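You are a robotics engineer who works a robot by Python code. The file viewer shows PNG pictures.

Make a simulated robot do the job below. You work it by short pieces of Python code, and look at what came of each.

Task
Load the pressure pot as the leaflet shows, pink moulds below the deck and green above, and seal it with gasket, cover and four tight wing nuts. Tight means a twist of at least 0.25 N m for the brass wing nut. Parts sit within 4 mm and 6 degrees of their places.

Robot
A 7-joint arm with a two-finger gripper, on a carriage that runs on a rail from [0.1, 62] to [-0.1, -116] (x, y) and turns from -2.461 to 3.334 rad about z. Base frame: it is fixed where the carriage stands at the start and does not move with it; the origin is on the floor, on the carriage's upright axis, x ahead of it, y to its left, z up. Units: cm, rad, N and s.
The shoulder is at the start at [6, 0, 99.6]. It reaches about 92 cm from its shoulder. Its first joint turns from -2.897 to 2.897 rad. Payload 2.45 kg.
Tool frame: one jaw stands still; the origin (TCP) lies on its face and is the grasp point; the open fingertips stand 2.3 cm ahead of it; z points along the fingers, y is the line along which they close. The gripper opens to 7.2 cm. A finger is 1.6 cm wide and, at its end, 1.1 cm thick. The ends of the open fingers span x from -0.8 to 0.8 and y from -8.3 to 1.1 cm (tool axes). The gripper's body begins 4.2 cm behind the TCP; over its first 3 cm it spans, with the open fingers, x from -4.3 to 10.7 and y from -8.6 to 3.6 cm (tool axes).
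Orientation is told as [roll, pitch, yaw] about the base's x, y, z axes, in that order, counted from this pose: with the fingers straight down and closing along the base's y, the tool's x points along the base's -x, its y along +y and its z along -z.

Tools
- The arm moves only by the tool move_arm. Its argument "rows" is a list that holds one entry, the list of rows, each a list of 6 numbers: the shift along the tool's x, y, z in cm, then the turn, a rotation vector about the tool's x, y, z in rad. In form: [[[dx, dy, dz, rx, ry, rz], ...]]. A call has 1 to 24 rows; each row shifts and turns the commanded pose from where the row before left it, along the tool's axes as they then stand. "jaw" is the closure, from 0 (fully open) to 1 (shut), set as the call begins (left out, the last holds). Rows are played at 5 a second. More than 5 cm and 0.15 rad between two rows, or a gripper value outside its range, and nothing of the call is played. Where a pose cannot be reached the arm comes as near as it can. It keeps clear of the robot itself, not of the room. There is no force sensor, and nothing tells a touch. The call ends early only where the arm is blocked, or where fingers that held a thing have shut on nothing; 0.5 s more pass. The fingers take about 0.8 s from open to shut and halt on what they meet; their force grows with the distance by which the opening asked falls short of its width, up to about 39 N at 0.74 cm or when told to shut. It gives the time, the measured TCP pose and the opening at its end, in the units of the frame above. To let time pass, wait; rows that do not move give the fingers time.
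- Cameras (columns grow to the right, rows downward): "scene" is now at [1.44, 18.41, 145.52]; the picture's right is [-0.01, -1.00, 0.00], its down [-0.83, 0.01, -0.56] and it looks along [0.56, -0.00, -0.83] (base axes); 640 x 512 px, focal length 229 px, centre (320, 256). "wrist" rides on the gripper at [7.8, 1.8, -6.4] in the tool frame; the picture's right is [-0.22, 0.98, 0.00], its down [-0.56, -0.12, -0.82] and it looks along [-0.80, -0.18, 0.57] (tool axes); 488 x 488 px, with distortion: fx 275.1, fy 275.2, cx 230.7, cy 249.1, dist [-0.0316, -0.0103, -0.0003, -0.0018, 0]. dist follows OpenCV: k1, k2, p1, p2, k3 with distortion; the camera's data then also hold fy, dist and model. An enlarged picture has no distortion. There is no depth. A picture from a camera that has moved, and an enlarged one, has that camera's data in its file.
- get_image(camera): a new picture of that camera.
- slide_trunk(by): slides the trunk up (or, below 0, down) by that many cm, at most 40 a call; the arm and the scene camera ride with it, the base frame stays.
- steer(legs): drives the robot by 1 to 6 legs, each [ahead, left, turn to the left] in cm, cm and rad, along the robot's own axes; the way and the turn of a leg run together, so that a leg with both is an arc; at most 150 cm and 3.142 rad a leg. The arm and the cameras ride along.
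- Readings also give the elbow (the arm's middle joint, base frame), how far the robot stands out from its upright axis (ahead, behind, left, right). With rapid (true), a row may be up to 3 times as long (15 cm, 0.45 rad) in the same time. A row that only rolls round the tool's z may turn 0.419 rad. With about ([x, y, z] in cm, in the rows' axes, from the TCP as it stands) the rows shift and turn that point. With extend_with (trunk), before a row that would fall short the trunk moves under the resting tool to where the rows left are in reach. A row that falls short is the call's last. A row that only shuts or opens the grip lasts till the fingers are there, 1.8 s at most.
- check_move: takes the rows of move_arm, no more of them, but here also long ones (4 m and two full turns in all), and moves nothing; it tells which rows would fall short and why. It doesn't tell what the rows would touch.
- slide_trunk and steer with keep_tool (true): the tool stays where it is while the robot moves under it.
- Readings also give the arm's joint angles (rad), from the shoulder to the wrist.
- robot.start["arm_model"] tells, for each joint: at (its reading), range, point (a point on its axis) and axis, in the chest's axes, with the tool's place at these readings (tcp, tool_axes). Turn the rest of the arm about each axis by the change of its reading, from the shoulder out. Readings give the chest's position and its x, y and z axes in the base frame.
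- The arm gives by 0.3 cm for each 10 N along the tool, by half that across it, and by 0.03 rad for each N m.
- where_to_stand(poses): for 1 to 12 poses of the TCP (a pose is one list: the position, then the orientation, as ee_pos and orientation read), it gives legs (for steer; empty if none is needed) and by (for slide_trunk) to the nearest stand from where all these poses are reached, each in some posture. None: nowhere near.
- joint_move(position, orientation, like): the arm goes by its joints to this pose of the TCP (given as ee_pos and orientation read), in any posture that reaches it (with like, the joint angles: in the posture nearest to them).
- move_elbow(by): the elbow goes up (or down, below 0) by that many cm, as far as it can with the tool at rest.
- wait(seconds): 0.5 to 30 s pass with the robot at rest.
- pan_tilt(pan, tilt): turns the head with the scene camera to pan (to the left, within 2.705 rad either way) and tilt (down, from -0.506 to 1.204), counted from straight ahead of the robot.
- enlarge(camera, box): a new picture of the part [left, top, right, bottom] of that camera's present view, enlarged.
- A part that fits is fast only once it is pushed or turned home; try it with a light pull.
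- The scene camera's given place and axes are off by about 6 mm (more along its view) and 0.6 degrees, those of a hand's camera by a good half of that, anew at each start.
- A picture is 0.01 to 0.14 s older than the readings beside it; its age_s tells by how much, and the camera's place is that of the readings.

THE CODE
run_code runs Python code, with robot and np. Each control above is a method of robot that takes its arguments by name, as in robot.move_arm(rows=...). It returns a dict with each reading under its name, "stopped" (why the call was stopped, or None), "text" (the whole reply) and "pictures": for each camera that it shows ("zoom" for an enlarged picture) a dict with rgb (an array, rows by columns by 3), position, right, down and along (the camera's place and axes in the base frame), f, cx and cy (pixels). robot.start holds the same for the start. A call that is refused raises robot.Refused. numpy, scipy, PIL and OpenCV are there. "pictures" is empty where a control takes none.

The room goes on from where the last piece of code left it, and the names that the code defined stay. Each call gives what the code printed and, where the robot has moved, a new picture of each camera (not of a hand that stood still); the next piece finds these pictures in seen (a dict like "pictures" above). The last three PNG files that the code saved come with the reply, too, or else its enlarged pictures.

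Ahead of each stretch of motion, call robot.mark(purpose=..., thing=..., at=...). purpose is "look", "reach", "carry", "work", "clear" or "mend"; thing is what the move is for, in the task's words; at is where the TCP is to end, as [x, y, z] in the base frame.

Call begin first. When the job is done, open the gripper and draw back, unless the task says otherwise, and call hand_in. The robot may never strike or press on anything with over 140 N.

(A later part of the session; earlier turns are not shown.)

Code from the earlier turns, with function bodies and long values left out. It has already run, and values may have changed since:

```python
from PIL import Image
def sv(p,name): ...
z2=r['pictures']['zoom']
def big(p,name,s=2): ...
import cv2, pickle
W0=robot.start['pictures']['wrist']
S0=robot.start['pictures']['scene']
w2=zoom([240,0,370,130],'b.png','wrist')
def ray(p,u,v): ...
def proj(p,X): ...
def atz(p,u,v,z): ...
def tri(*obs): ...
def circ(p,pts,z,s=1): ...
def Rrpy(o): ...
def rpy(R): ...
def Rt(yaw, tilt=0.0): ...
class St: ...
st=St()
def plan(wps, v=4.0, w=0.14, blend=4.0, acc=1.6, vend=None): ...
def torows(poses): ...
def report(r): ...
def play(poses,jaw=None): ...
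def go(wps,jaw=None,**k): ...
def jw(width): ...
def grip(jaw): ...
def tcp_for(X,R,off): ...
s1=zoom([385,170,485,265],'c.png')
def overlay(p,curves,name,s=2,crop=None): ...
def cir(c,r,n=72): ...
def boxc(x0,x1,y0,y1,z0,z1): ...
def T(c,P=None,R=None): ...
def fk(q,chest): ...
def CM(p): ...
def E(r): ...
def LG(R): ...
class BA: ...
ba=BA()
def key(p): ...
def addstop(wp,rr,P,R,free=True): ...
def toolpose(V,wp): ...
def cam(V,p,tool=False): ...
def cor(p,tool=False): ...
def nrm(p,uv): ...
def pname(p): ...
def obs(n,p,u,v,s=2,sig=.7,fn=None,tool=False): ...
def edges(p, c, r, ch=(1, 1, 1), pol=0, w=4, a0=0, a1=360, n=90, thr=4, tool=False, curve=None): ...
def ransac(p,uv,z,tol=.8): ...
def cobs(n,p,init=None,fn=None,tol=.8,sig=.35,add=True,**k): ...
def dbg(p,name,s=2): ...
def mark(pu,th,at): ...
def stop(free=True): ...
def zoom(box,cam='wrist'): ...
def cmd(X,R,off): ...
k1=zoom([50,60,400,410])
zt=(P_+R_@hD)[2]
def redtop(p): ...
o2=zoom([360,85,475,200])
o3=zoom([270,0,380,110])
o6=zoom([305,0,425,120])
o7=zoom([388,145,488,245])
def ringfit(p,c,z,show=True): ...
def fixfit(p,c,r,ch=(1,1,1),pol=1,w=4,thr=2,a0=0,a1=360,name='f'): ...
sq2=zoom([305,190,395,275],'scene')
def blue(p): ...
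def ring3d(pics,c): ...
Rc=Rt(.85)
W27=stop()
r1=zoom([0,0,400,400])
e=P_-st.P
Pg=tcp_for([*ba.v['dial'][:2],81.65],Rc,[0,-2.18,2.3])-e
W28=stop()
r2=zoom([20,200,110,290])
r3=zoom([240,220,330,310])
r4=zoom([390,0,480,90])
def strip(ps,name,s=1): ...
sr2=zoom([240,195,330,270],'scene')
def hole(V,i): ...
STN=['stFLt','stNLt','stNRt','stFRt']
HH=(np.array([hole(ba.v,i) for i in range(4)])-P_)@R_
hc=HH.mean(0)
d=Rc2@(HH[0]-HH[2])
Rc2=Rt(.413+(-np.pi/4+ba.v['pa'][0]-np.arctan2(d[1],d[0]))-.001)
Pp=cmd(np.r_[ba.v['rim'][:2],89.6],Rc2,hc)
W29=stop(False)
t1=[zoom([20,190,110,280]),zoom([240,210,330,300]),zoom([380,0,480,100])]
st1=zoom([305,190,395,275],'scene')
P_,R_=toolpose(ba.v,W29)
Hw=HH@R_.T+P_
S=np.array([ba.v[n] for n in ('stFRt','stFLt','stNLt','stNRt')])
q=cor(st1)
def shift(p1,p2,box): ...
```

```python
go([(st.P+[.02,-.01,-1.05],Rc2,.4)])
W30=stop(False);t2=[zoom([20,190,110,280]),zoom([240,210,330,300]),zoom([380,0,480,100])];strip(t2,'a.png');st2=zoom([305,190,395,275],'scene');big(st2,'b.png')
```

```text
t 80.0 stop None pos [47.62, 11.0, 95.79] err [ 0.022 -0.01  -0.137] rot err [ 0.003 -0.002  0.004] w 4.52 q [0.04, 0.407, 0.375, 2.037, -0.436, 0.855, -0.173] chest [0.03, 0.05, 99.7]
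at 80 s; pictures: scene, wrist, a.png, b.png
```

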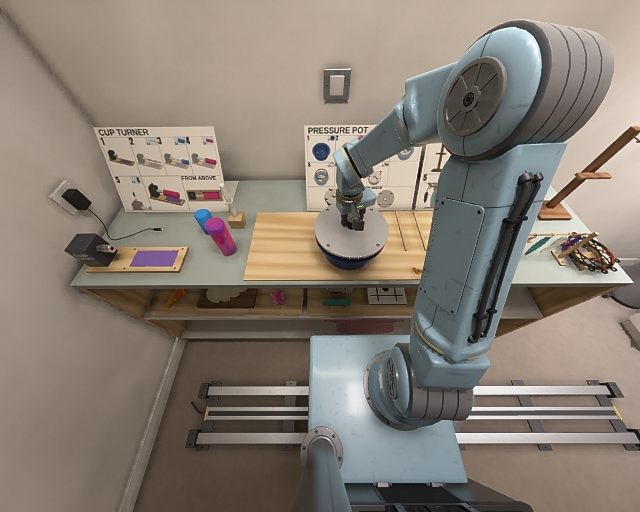

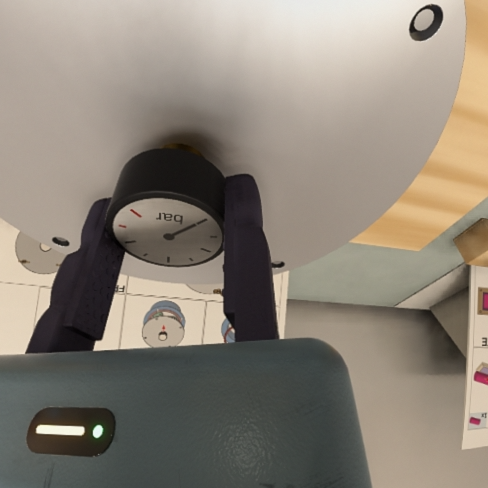

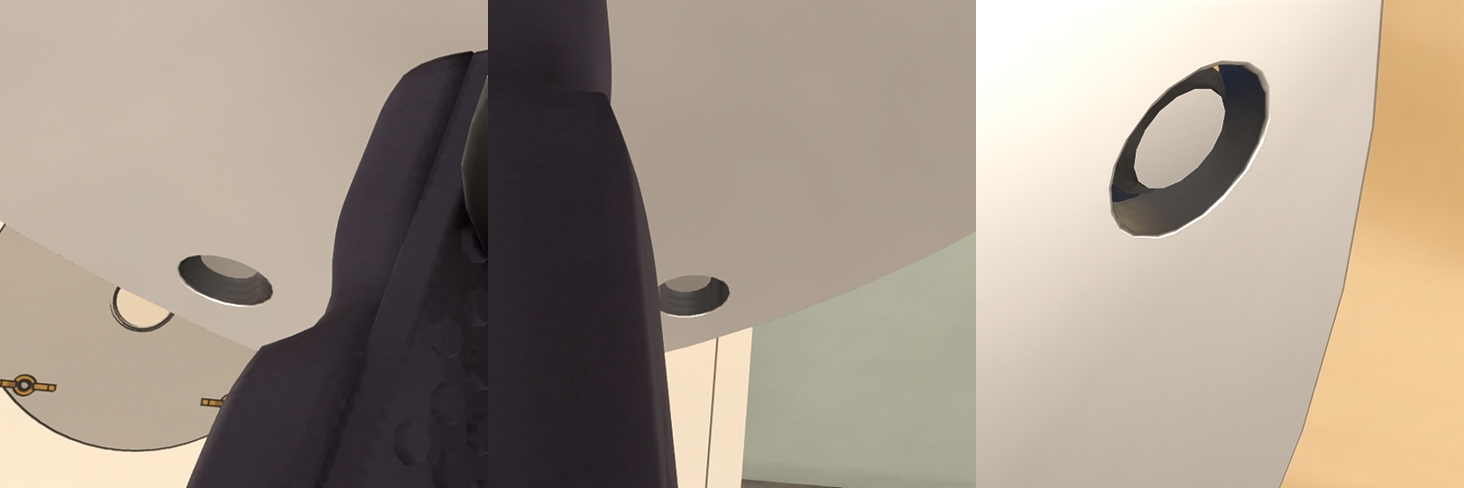

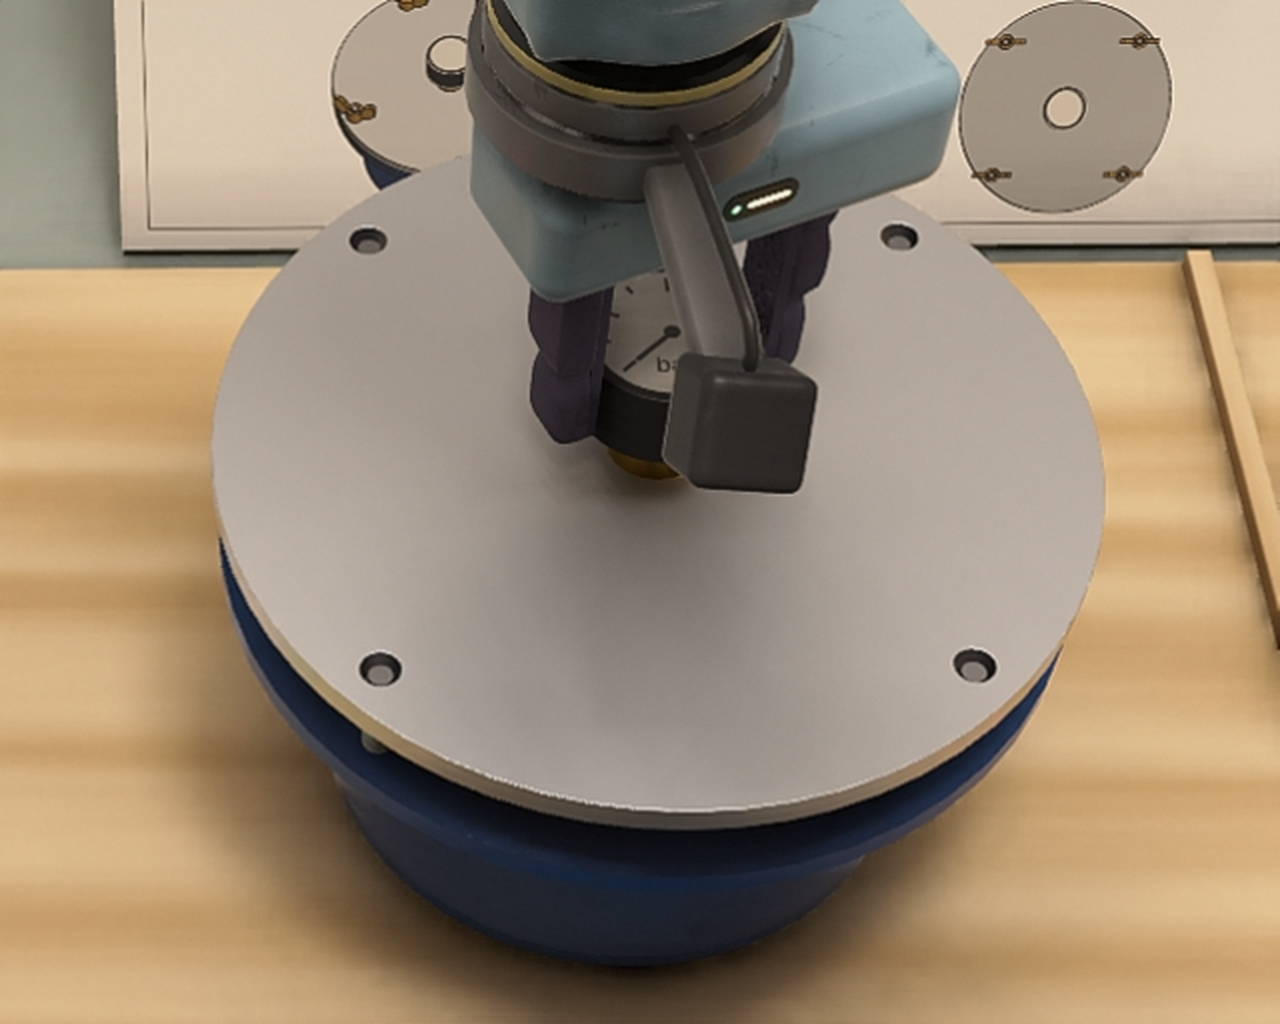

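```python
go([(st.P+[0,0,-1.9],Rc2,.6)])
W31=stop(False);t3=[zoom([10,200,110,300]),zoom([240,220,330,310]),zoom([380,0,488,108])];strip(t3,'a.png');st3=zoom([305,190,395,275],'scene');big(st3,'b.png')
strip([o3,o6,o7],'c.png')
```

```text
t 81.0 stop None pos [47.66, 10.92, 94.12] err [ 0.062 -0.09   0.093] rot err [ 0.003 -0.003  0.004] w 4.52 q [0.03, 0.435, 0.363, 2.054, -0.442, 0.801, -0.141] chest [0.02, 0.05, 99.72]
at 81 s; pictures: scene, wrist, a.png, b.png, c.png
```

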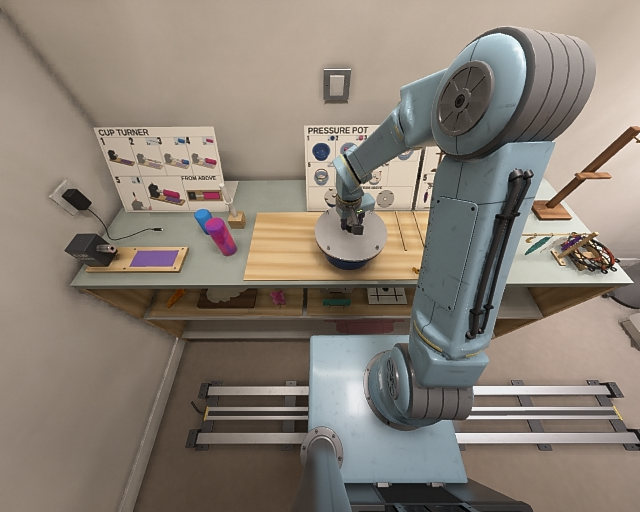

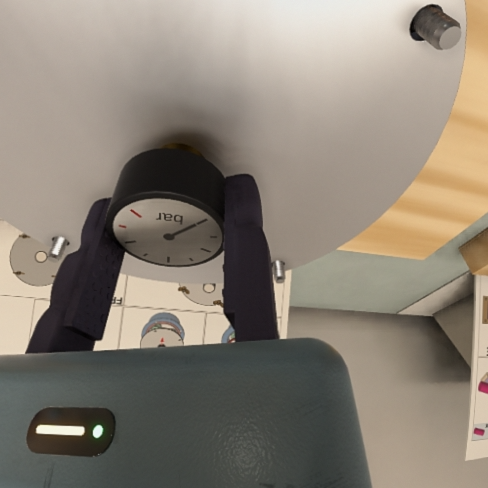

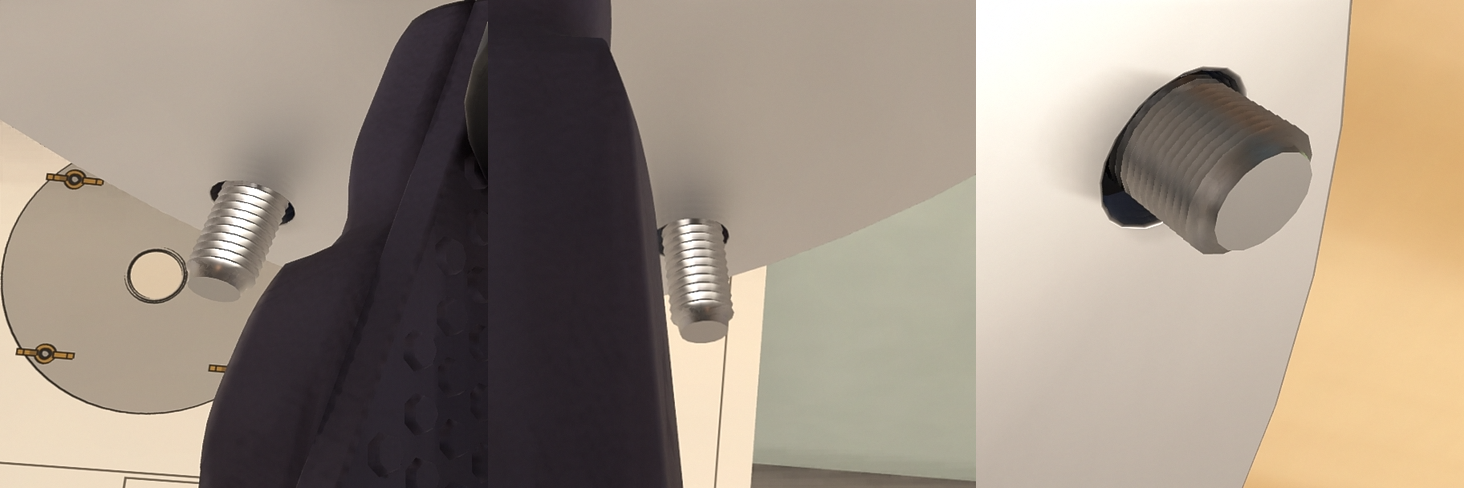

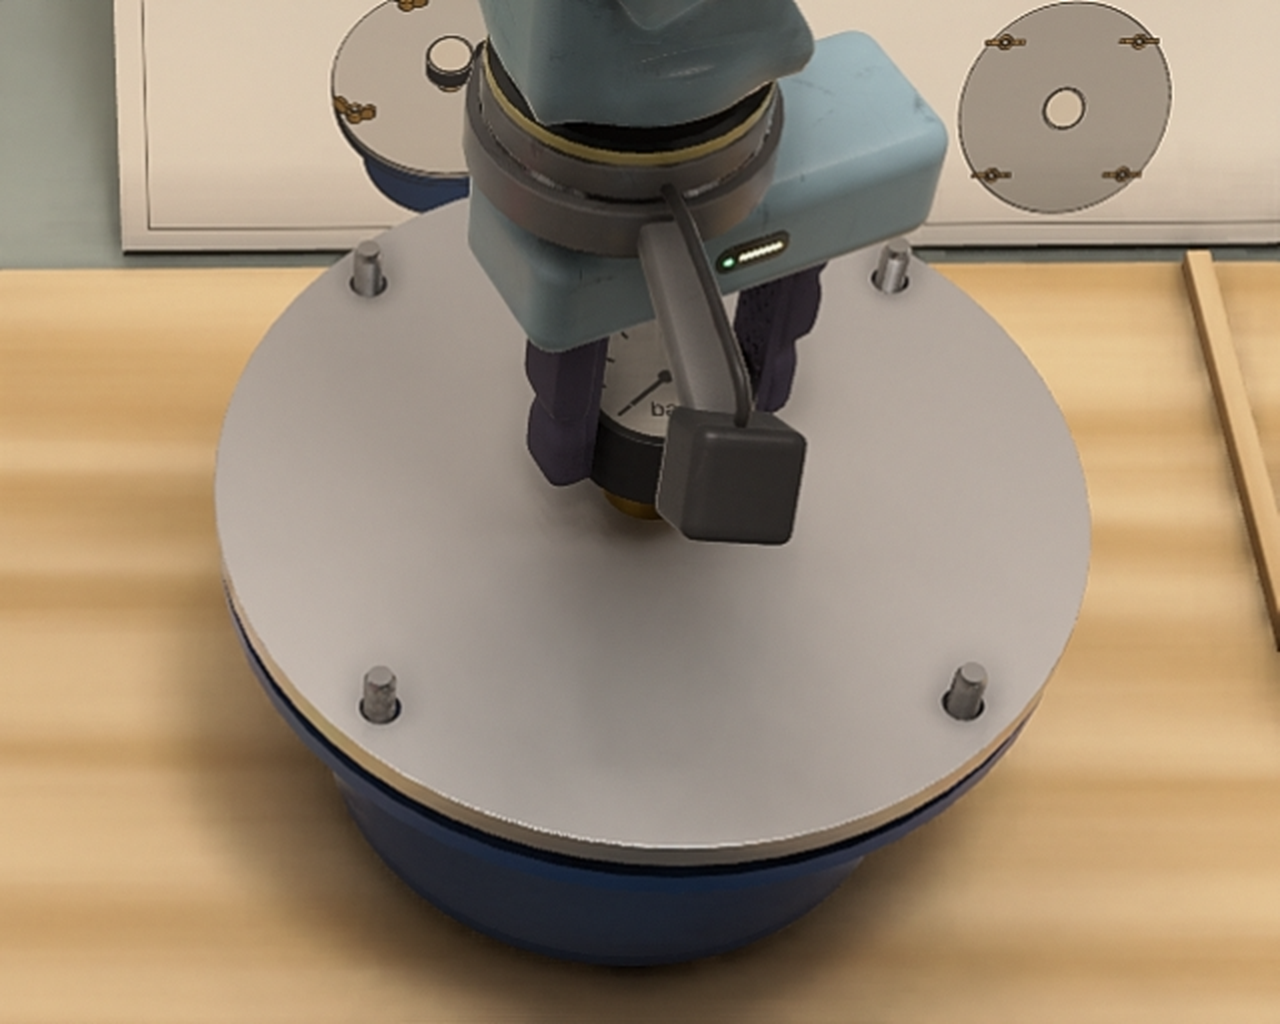

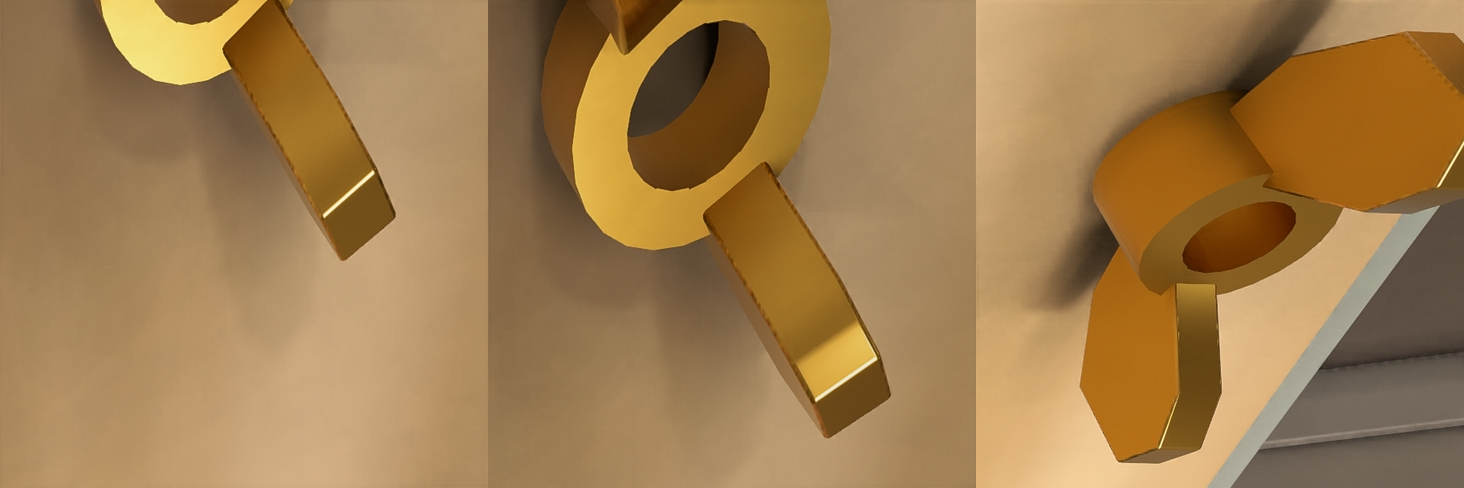

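```python
obs('stFRt',t3[0],216,289,1);obs('stFLt',t3[1],704-488,331.5,1);obs('stNLt',t3[2],1264-976,201,1)
ba.var('wp',[1.5,.6, 2.3,1.3, 2.4,2., 2.,2.2, 1.4,1.9],1);ba.var('ng',[.85,.45,1.1,.22],.5) # hub r, hole r, hub h, half thickness
def npt(N,r,z,s):
    a=N[3];return np.array([N[0]+r*np.cos(a)-s*np.sin(a),N[1]+r*np.sin(a)+s*np.cos(a),N[2]+z])
def wv(V,n,side,i,face): return npt(V[n],side*V['wp'][2*i],V['wp'][2*i+1],face*V['ng'][3])
ba.var('NA',[39.3,-13.6,78.95,np.radians(75)],[1,1,.5,1])
for side,face,L in ((-1,-1,{0:(441,241),1:(587,171),2:(673,272),3:(623,390),4:(535,446)}),(-1,1,{1:(661,174),2:(752,274),3:(702,391),4:(608,450)}),
                    (1,-1,{4:(303,778),3:(278,868),2:(225,905),1:(176,803),0:(191,660)}),(1,1,{4:(368,776),3:(341,872),2:(288,907)})):
    for i,(u,v) in L.items(): obs('NA%d%d%d'%(side,face,i),o2,u,v,sig=2,fn=lambda V,a=(side,i,face):wv(V,'NA',*a))
top=lambda V,n:V[n][:3]+[0,0,V['ng'][2]]
obs('NAc',o2,386,532,fn=lambda V:top(V,'NA'),sig=1);obs('NAc',o7,1239.5-976,237.5,1,fn=lambda V:top(V,'NA'),sig=1)
ba.terms['NAn']=lambda V:(top(V,'NA')-V['nA'])/.01
ba.solve(it=10);ba.show('NA','wp','ng','nB','nC','nD','wm',*STN)
N=ba.v['NA'];q=cor(o2);zt=top(ba.v,'NA')[2]
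print('hole',circ(q,[(304,563),(468,500),(340,595),(432,467),(350,494),(425,568)],zt,2));print('hub',circ(q,[(240,590),(535,470),(290,485),(450,595),(360,435)],zt,2))
for h in (.9,1,1.1,1.2): print(h,[np.linalg.norm(atz(q,u/2,v/2,zt-h)[:2]-N[:2]).round(3) for u,v in [(215,390),(270,342),(350,310)]])
def nutcurves(N,V=None):
    V=V or ba.v;g=V['ng'];w=V['wp'].reshape(-1,2);o=[cir(N[:3]+[0,0,g[2]],g[0]),cir(N[:3]+[0,0,g[2]],g[1]),cir(N[:3],g[0])]
    for s in (1,-1):
        for f in (1,-1): o.append(np.array([npt(N,s*r,z,f*g[3]) for r,z in w]))
    return o
overlay(q,nutcurves(N),'a.png')
```

```text
Traceback (most recent call last):
  File "code59", line 1, in <module>
    obs('stFRt',t3[0],216,289,1);obs('stFLt',t3[1],704-488,331.5,1);obs('stNLt',t3[2],1264-976,201,1)
    ~~~^^^^^^^^^^^^^^^^^^^^^^^^^
  File "code12", line 70, in obs
    ba.terms[n+'@'+pname(p)]=f
                   ~~~~~^^^
  File "code12", line 62, in pname
    def pname(p): return [k for k,v in globals().items() if v is p and k not in('p','_')][0]
                         ~~~~~~~~~~~~~~~~~~~~~~~~~~~~~~~~~~~~~~~~~~~~~~~~~~~~~~~~~~~~~~~~^^^
IndexError: list index out of range
at 81 s; pictures: none, as the robot has not moved
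```

```python
KEEP=[]
def pname(p):
    l=[k for k,v in globals().items() if v is p and k not in('p','_','q')]
    KEEP.append(p);return l[0] if l else 'id%d'%(id(p)%1000000)
obs('stFRt',t3[0],216,289,1);obs('stFLt',t3[1],704-488,331.5,1);obs('stNLt',t3[2],1264-976,201,1)
ba.var('wp',[1.5,.6, 2.3,1.3, 2.4,2., 2.,2.2, 1.4,1.9],1);ba.var('ng',[.85,.45,1.1,.22],.5) # hub r, hole r, hub h, half thickness
def npt(N,r,z,s):
    a=N[3];return np.array([N[0]+r*np.cos(a)-s*np.sin(a),N[1]+r*np.sin(a)+s*np.cos(a),N[2]+z])
def wv(V,n,side,i,face): return npt(V[n],side*V['wp'][2*i],V['wp'][2*i+1],face*V['ng'][3])
ba.var('NA',[39.3,-13.6,78.95,np.radians(75)],[1,1,.5,1])
for side,face,L in ((-1,-1,{0:(441,241),1:(587,171),2:(673,272),3:(623,390),4:(535,446)}),(-1,1,{1:(661,174),2:(752,274),3:(702,391),4:(608,450)}),
                    (1,-1,{4:(303,778),3:(278,868),2:(225,905),1:(176,803),0:(191,660)}),(1,1,{4:(368,776),3:(341,872),2:(288,907)})):
    for i,(u,v) in L.items(): obs('NA%d%d%d'%(side,face,i),o2,u,v,sig=2,fn=lambda V,a=(side,i,face):wv(V,'NA',*a))
top=lambda V,n:V[n][:3]+[0,0,V['ng'][2]]
obs('NAc',o2,386,532,fn=lambda V:top(V,'NA'),sig=1);obs('NAc',o7,1239.5-976,237.5,1,fn=lambda V:top(V,'NA'),sig=1)
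ba.terms['NAn']=lambda V:(top(V,'NA')-V['nA'])/.01
ba.solve(it=10);ba.show('NA','wp','ng','nB','nC','nD','wm',*STN)
N=ba.v['NA'];q=cor(o2);zt=top(ba.v,'NA')[2]
print('hole',circ(q,[(304,563),(468,500),(340,595),(432,467),(350,494),(425,568)],zt,2));print('hub',circ(q,[(240,590),(535,470),(290,485),(450,595),(360,435)],zt,2))
for h in (.9,1,1.1,1.2): print(h,[np.linalg.norm(atz(q,u/2,v/2,zt-h)[:2]-N[:2]).round(3) for u,v in [(215,390),(270,342),(350,310)]])
def nutcurves(N,V=None):
    V=V or ba.v;g=V['ng'];w=V['wp'].reshape(-1,2);o=[cir(N[:3]+[0,0,g[2]],g[0]),cir(N[:3]+[0,0,g[2]],g[1]),cir(N[:3],g[0])]
    for s in (1,-1):
        for f in (1,-1): o.append(np.array([npt(N,s*r,z,f*g[3]) for r,z in w]))
    return o
overlay(q,nutcurves(N),'a.png')
```

```text
large residuals {'pink@z3': 2.1, 'T8': 2.4, 'T11': 2.3, 'T13': 2.6, 'T14': 2.6, 'T16': 2.4, 'T18': 2.6, 'gko@b2r': 2.6, 'T25': 2.4}
NA [ 39.28  -13.569  78.957   1.307] +- [0.022 0.025 0.279 0.004]
wp [1.39  0.43  2.094 1.12  2.086 2.105 1.597 2.306 1.102 2.009] +- [0.017 0.279 0.014 0.278 0.013 0.278 0.012 0.278 0.011 0.278]
ng [0.85  0.45  1.115 0.207] +- [0.5   0.5   0.278 0.006]
nB [ 43.58  -20.185  79.999] +- [0.041 0.03  0.08 ]
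nC [ 50.463 -30.145  79.101] +- [0.052 0.092 0.108]
nD [ 39.648 -29.159  79.144] +- [0.042 0.035 0.09 ]
wm [-0.309  0.012  0.409  0.     0.004  0.002] +- [0.015 0.015 0.038 0.    0.001 0.001]
stFLt [55.744 16.081 91.165] +- [0.017 0.018 0.041]
stNLt [41.326 16.101 91.178] +- [0.015 0.018 0.041]
stNRt [41.312  1.692 91.217] +- [0.016 0.016 0.04 ]
stFRt [55.726  1.671 91.186] +- [0.017 0.018 0.04 ]
hole (array([ 39.28, -13.56]), np.float64(0.43), np.float64(0.01))
hub (array([ 39.29, -13.58]), np.float64(0.78), np.float64(0.0))
0.9 [np.float64(0.973), np.float64(0.983), np.float64(0.936)]
1 [np.float64(0.894), np.float64(0.899), np.float64(0.863)]
1.1 [np.float64(0.816), np.float64(0.815), np.float64(0.792)]
1.2 [np.float64(0.74), np.float64(0.731), np.float64(0.724)]
at 81 s; pictures: a.png
```

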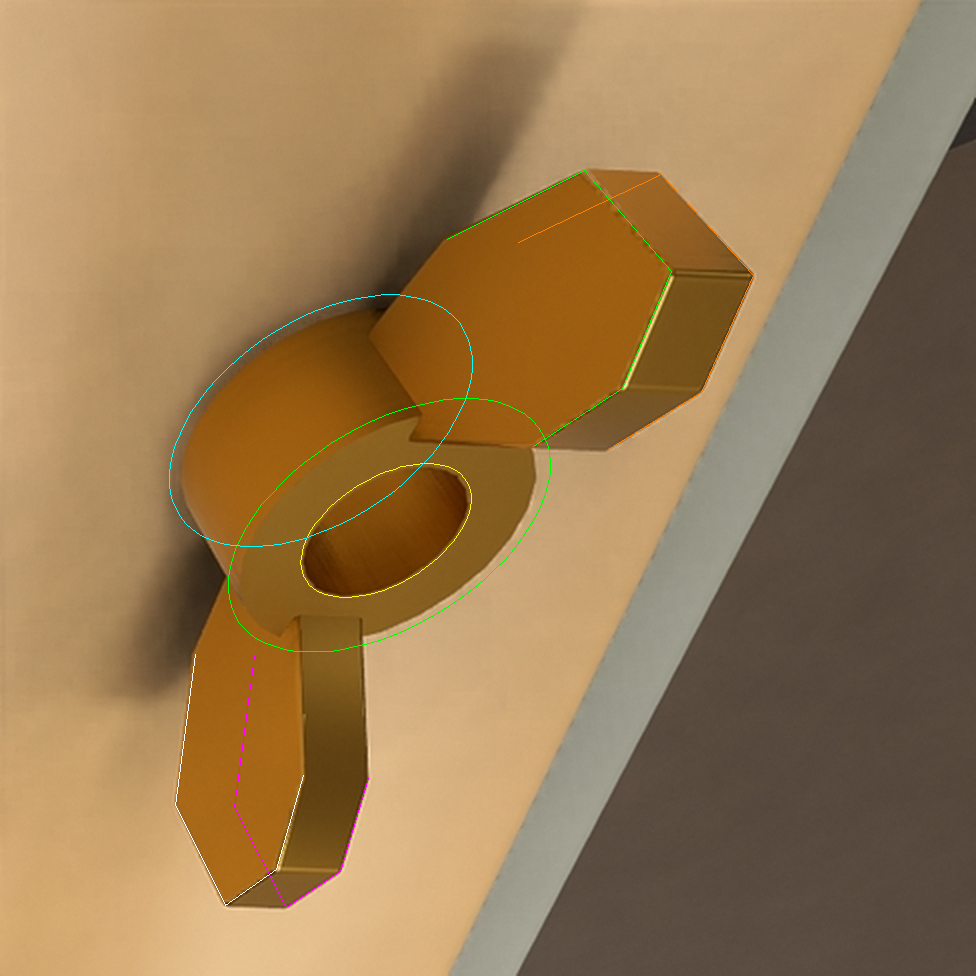

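```python
ba.pr['ng']=(np.array([.79,.43,1.1,.21]),np.array([.01,.01,.02,.1]));ba.solve()
print('post top',tri((cor(s1),1086/2,689/2),(cor(W0),284,133)))
o,d=ray(cor(s1),1086/2,689/2);print(o+d*(45-o[0])/d[0])
ba.show('scr','scr2')
print('other post',tri((cor(S0),590,233),(cor(W0),46,180)))
o,d=ray(cor(s1),1150/2,701/2);print('rod',o+d*(45-o[0])/d[0])
print('feather tip',tri((cor(s1),1035/2,871/2),(cor(w2),128/2,792/2)))
NB=np.r_[ba.v['nB'][:2],78.96,0];NC=np.r_[ba.v['nC'][:2],78.05,0];ND=np.r_[ba.v['nD'][:2],78.05,0]
def wingang(p,a,b,z,s=2):
    A=atz(cor(p),a[0]/s,a[1]/s,z);B=atz(cor(p),b[0]/s,b[1]/s,z);d=B-A;print((A+B)/2,np.linalg.norm(d),np.degrees(np.arctan2(d[1],d[0])));return np.arctan2(d[1],d[0])
NB[3]=wingang(w2,(735,488),(572,630),78.96+2.2);ND[3]=wingang(w2,(211,324),(156,537),78.05+2.2);NC[3]=wingang(s1,(940,784),(833,785),78.05+2.2)
overlay(cor(s1),nutcurves(NB)+nutcurves(NC),'a.png',s=4,crop=(1100,1300,2500,2048))
overlay(cor(w2),nutcurves(NB)+nutcurves(NC)+nutcurves(ND),'b.png')
im=Image.fromarray(W0['rgb'].astype('uint8')).crop((120,60,320,190)).resize((1200,780),Image.LANCZOS);im.save('c.png')
```

```text
large residuals {'pink@z3': 2.1, 'T8': 2.4, 'T11': 2.3, 'T13': 2.7, 'T14': 2.6, 'T16': 2.4, 'T18': 2.6, 'gko@b2r': 2.6, 'T25': 2.4}
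post top (array([ 44.96, -28.11,  91.79]), [0.05, 0.05])
[ 45.    -28.104  91.819]
scr [ 46.938 -28.085  78.882] +- [0.043 0.079 0.1  ]
scr2 [ 42.944 -28.072  78.899] +- [0.047 0.035 0.089]
other post (array([ 47.11, -66.55,  88.68]), [0.44, 0.44])
rod [ 45.    -30.188  91.27 ]
feather tip (array([ 44.78, -31.19,  83.34]), [0.0, 0.0])
[ 43.614 -20.141  81.16 ] 3.6296645644190324 -56.873680151393756
[ 39.642 -29.186  80.25 ] 3.6876666263596163 -24.04037592808045
[ 50.423 -30.095  80.25 ] 3.5048280849512707 90.19326417750646
at 81 s; pictures: a.png, b.png, c.png
```

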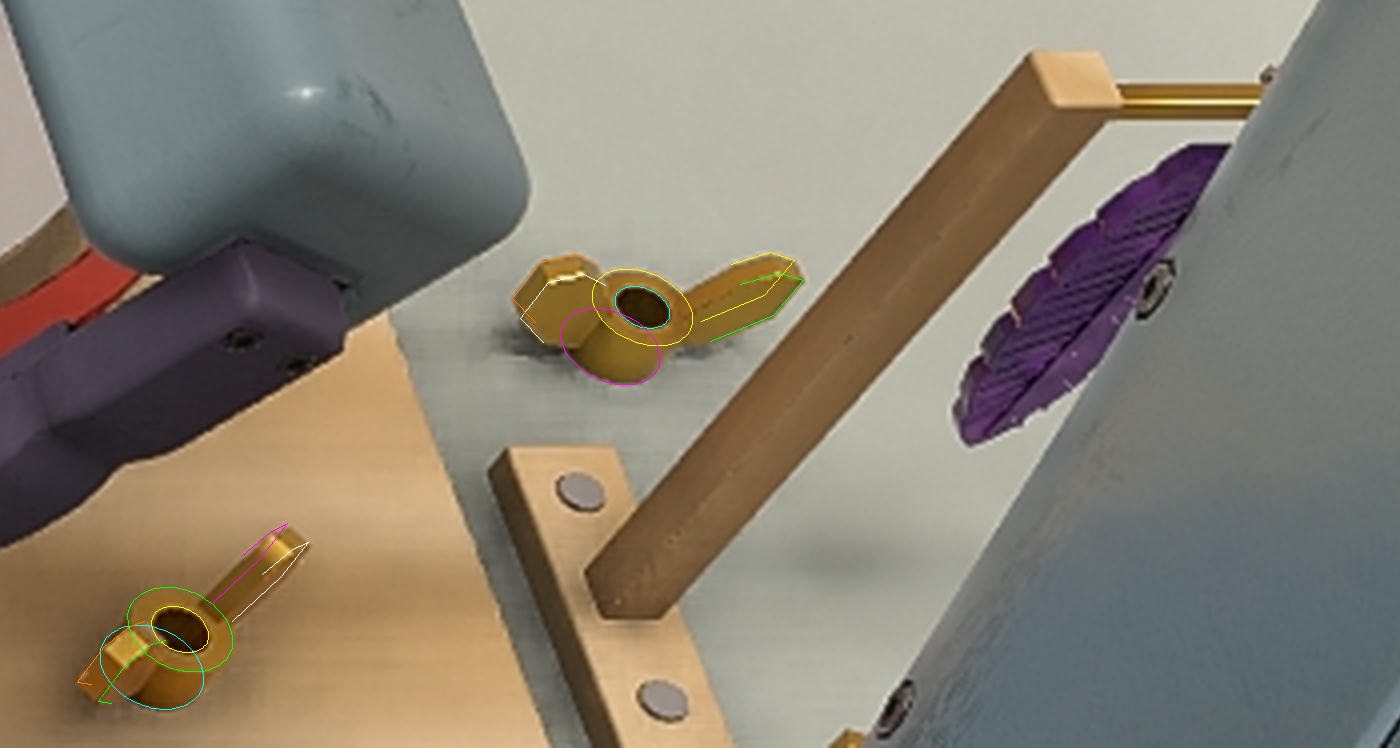

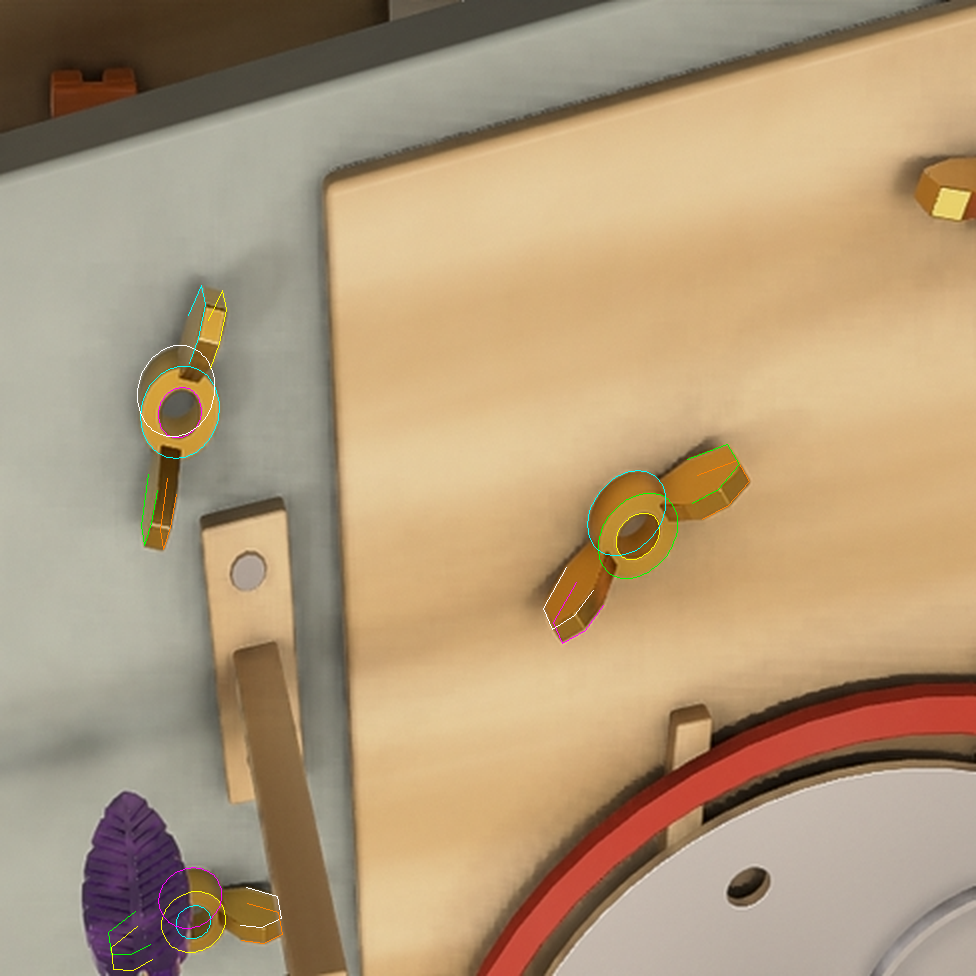

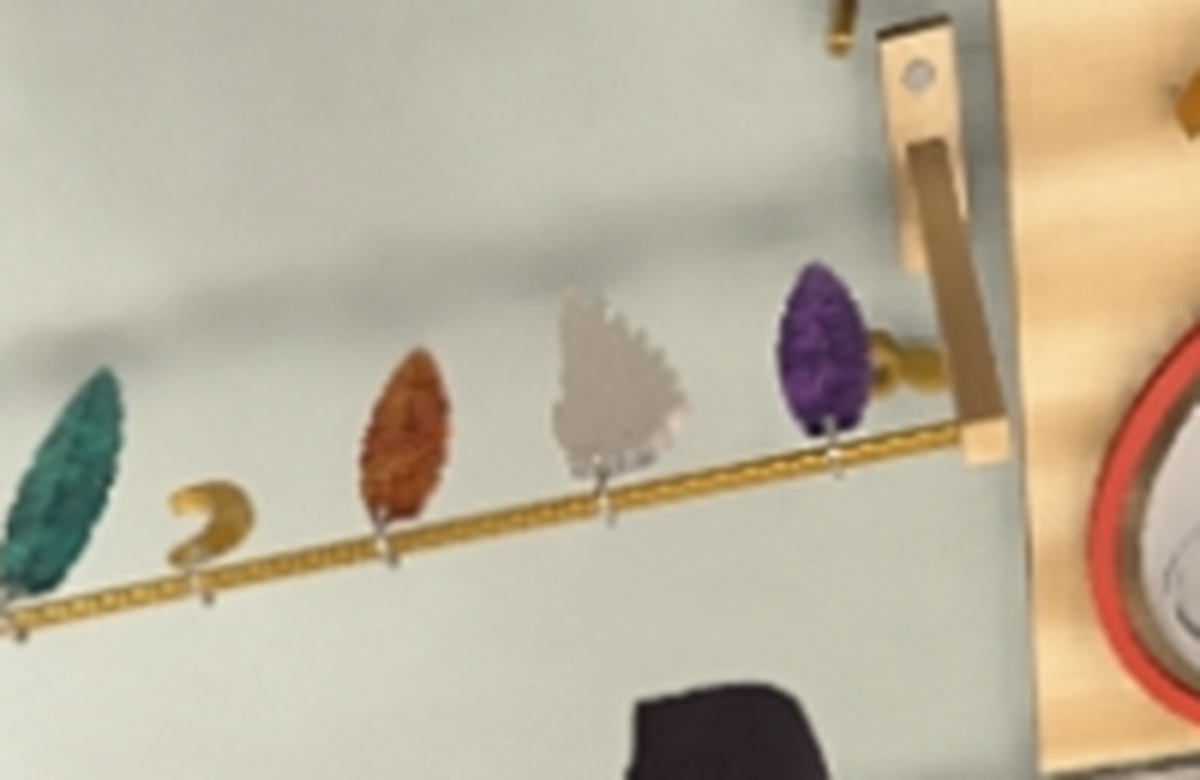

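```python
NA=ba.v['NA'].copy();Rn=Rt(NA[3]);Pg=cmd(NA[:3]+[0,0,.2],Rn,[0,-.83,2.3])
mark('clear','cover',st.P+[0,0,5]);grip(jw(5.6));P0=st.P.copy();sh=Rc2@[0,.4,0]
mark('reach','wing nut',Pg)
go([(P0+sh+[0,0,.6],Rc2,1),(P0+sh+[0,0,5],Rc2),(np.r_[(Pg+Rn@[0,.4,0])[:2],P0[2]+3],Rt(NA[3]-.2)),(Pg+Rn@[0,.4,0]+[0,0,3],Rn)],blend=2.5)
W32=stop();u1=zoom([130,60,280,210]);su1=zoom([305,190,395,275],'scene');big(su1,'b.png')
overlay(cor(u1),nutcurves(NA),'a.png');print(st.last['text'])
```

```text
t 81.6 stop None pos [47.42, 11.13, 93.96] err [-0.178  0.12  -0.067] rot err [-0.001 -0.001  0.004] w 5.6 q [0.024, 0.438, 0.36, 2.058, -0.445, 0.796, -0.134] chest [-0.01, 0.05, 99.71]
t 84.9 stop None pos [37.99, -13.35, 84.68] err [-0.035 -0.151  0.154] rot err [-0.001 -0.002  0.004] w 5.6 q [0.574, 0.518, 0.22, 2.389, -0.504, 0.305, -1.358] chest [-0.0, 0.04, 99.7]
clock: 84.9
ee_pos: [37.99, -13.35, 84.68]
orientation: [-0.002, 0.0, 1.311]
width: 5.6
joint angles: [0.574, 0.518, 0.22, 2.389, -0.504, 0.305, -1.358]
elbow: [26.1, -12.09, 133.06]
joints allow a turn about the tool's z of: [6.283, -2.269]
trunk travel left (down, up): [-47.9, 11.1]
robot x, y, heading: [0.22, -0.08, -0.002]
stands out: [46.1, 22.8, 83.0, 137.0]
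chest position: [-0.0, 0.04, 99.7]
chest axes: [[1.0, 0.0, 0.0], [0.0, 1.0, 0.0001], [0.0, -0.0001, 1.0]]
head pan, tilt: [-0.007, 0.976]
at 85 s; pictures: scene, wrist, b.png, a.png
```

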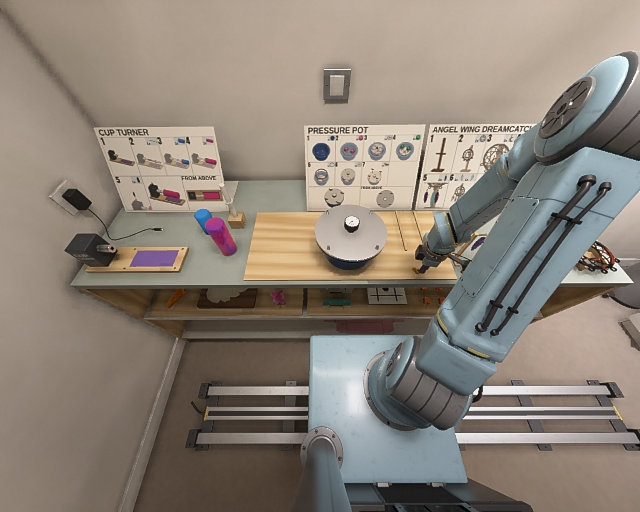

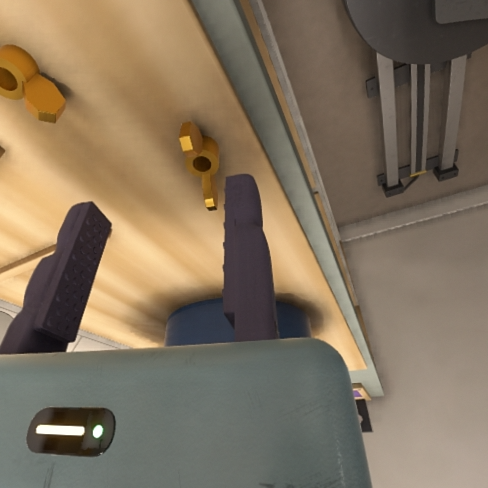

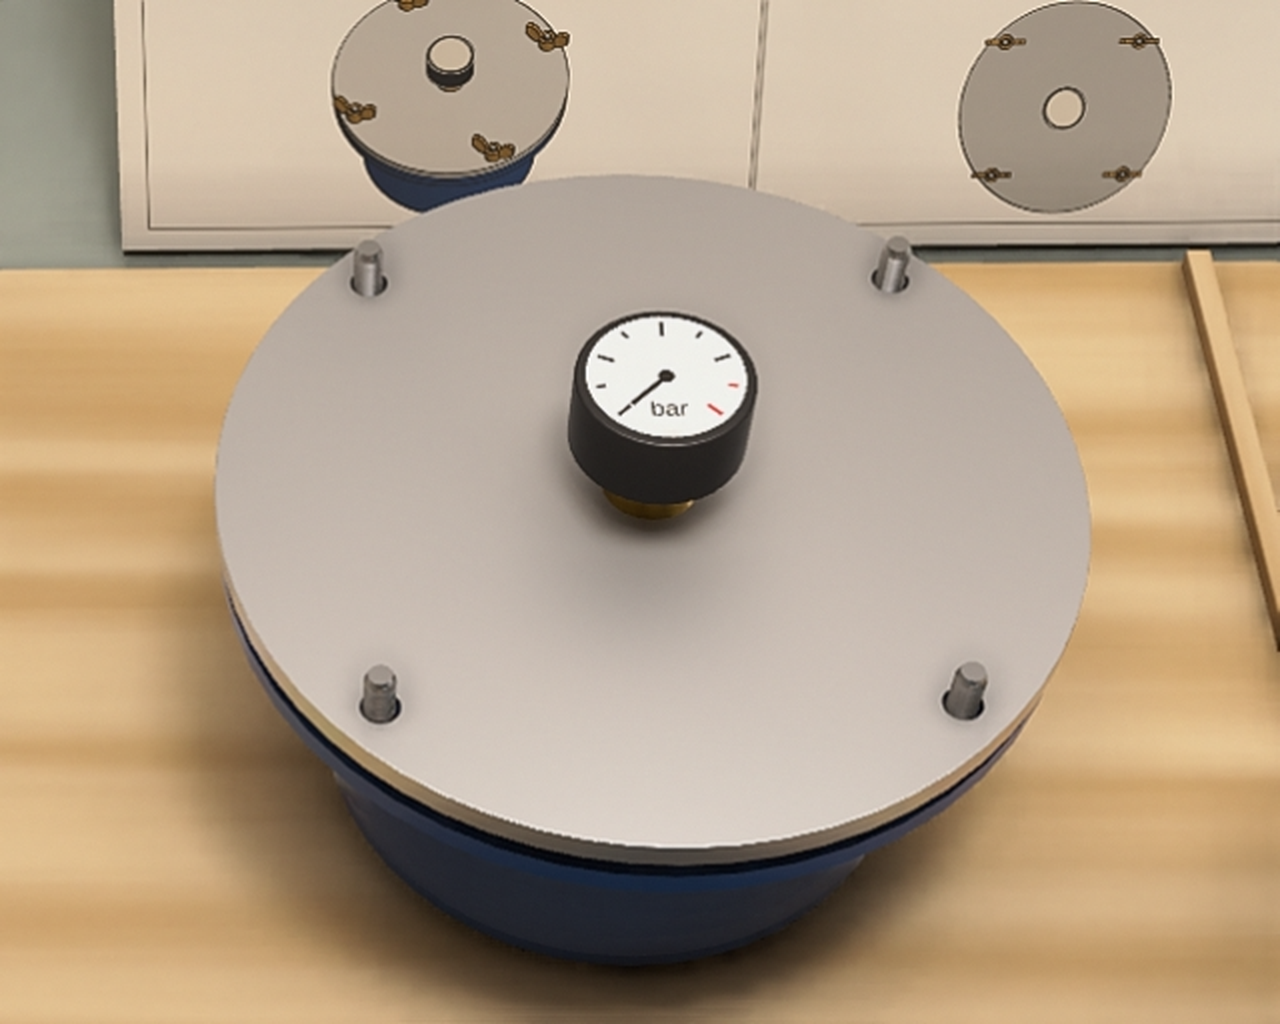

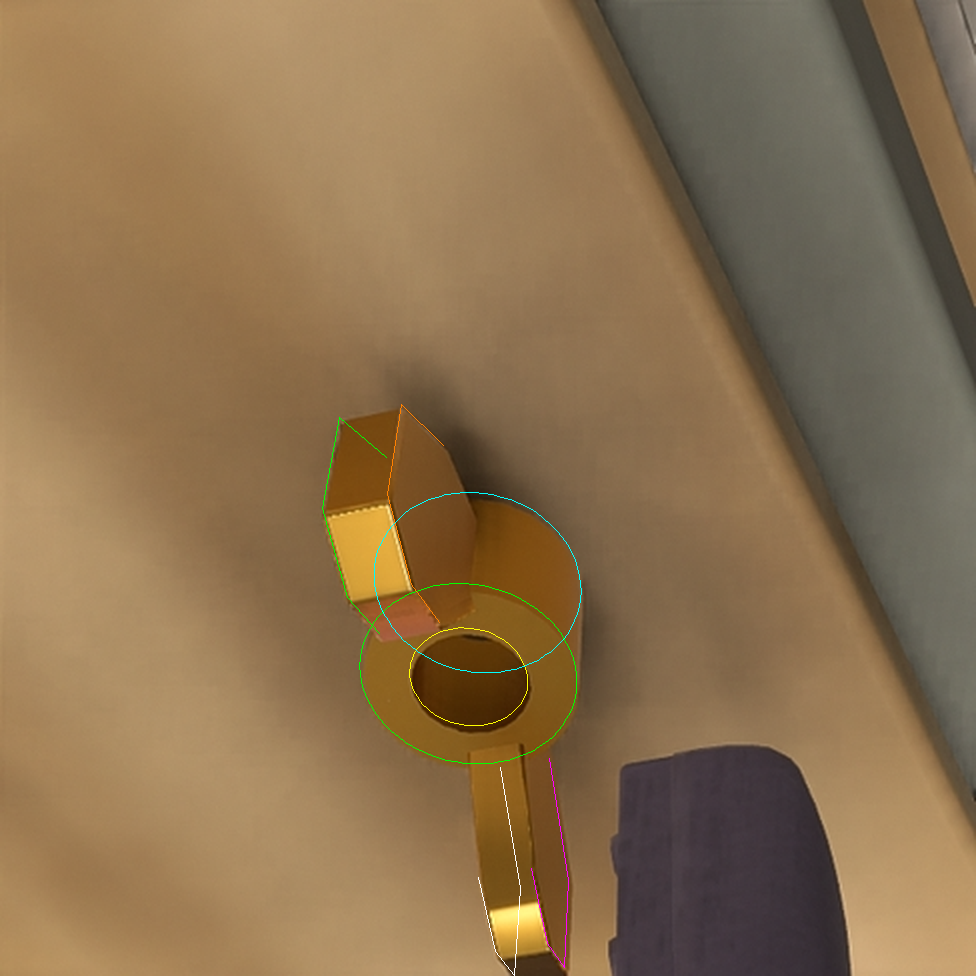

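```python
u2=zoom([0,30,100,130]);sr3=zoom([405,215,485,285],'scene')
obs('NAc',u1,472,683,fn=lambda V:top(V,'NA'),sig=1);ba.solve()
NA=ba.v['NA'].copy();P_,R_=toolpose(ba.v,W32);e=P_-st.P;print(e,NA)
Pg=tcp_for(NA[:3]+[0,0,.2],Rn,[0,-.8,2.3])-e
mark('reach','wing nut',Pg)
go([(Pg+Rn@[0,.3,0]+[0,0,.4],Rn,1.),(Pg,Rn,.4)],jaw=jw(2.7),blend=.2)
grip(1)
W33=stop();NBOX=[140,120,300,280];u3=zoom(NBOX);big(u3,'a.png');big(sr3,'b.png')
```

```text
large residuals {'pink@z3': 2.1, 'T8': 2.3, 'T11': 2.3, 'T13': 2.7, 'T14': 2.6, 'T16': 2.4, 'T18': 2.6, 'gko@b2r': 2.6, 'T25': 2.4}
[ 0.03  -0.117  0.025] [ 39.281 -13.572  78.974   1.307]
t 86.3 stop None pos [38.45, -13.28, 81.49] err [-0.029 -0.034  0.041] rot err [-0.001 -0.002  0.004] w 2.71 q [0.508, 0.602, 0.143, 2.381, -0.518, 0.209, -1.293] chest [0.01, 0.05, 99.7]
t 87.1 stop None pos [38.44, -13.29, 81.49] err [-0.039 -0.044  0.041] rot err [-0.001 -0.002  0.004] w 1.44 q [0.506, 0.602, 0.141, 2.381, -0.518, 0.209, -1.293] chest [-0.0, 0.05, 99.7]
at 87 s; pictures: scene, wrist, a.png, b.png
```

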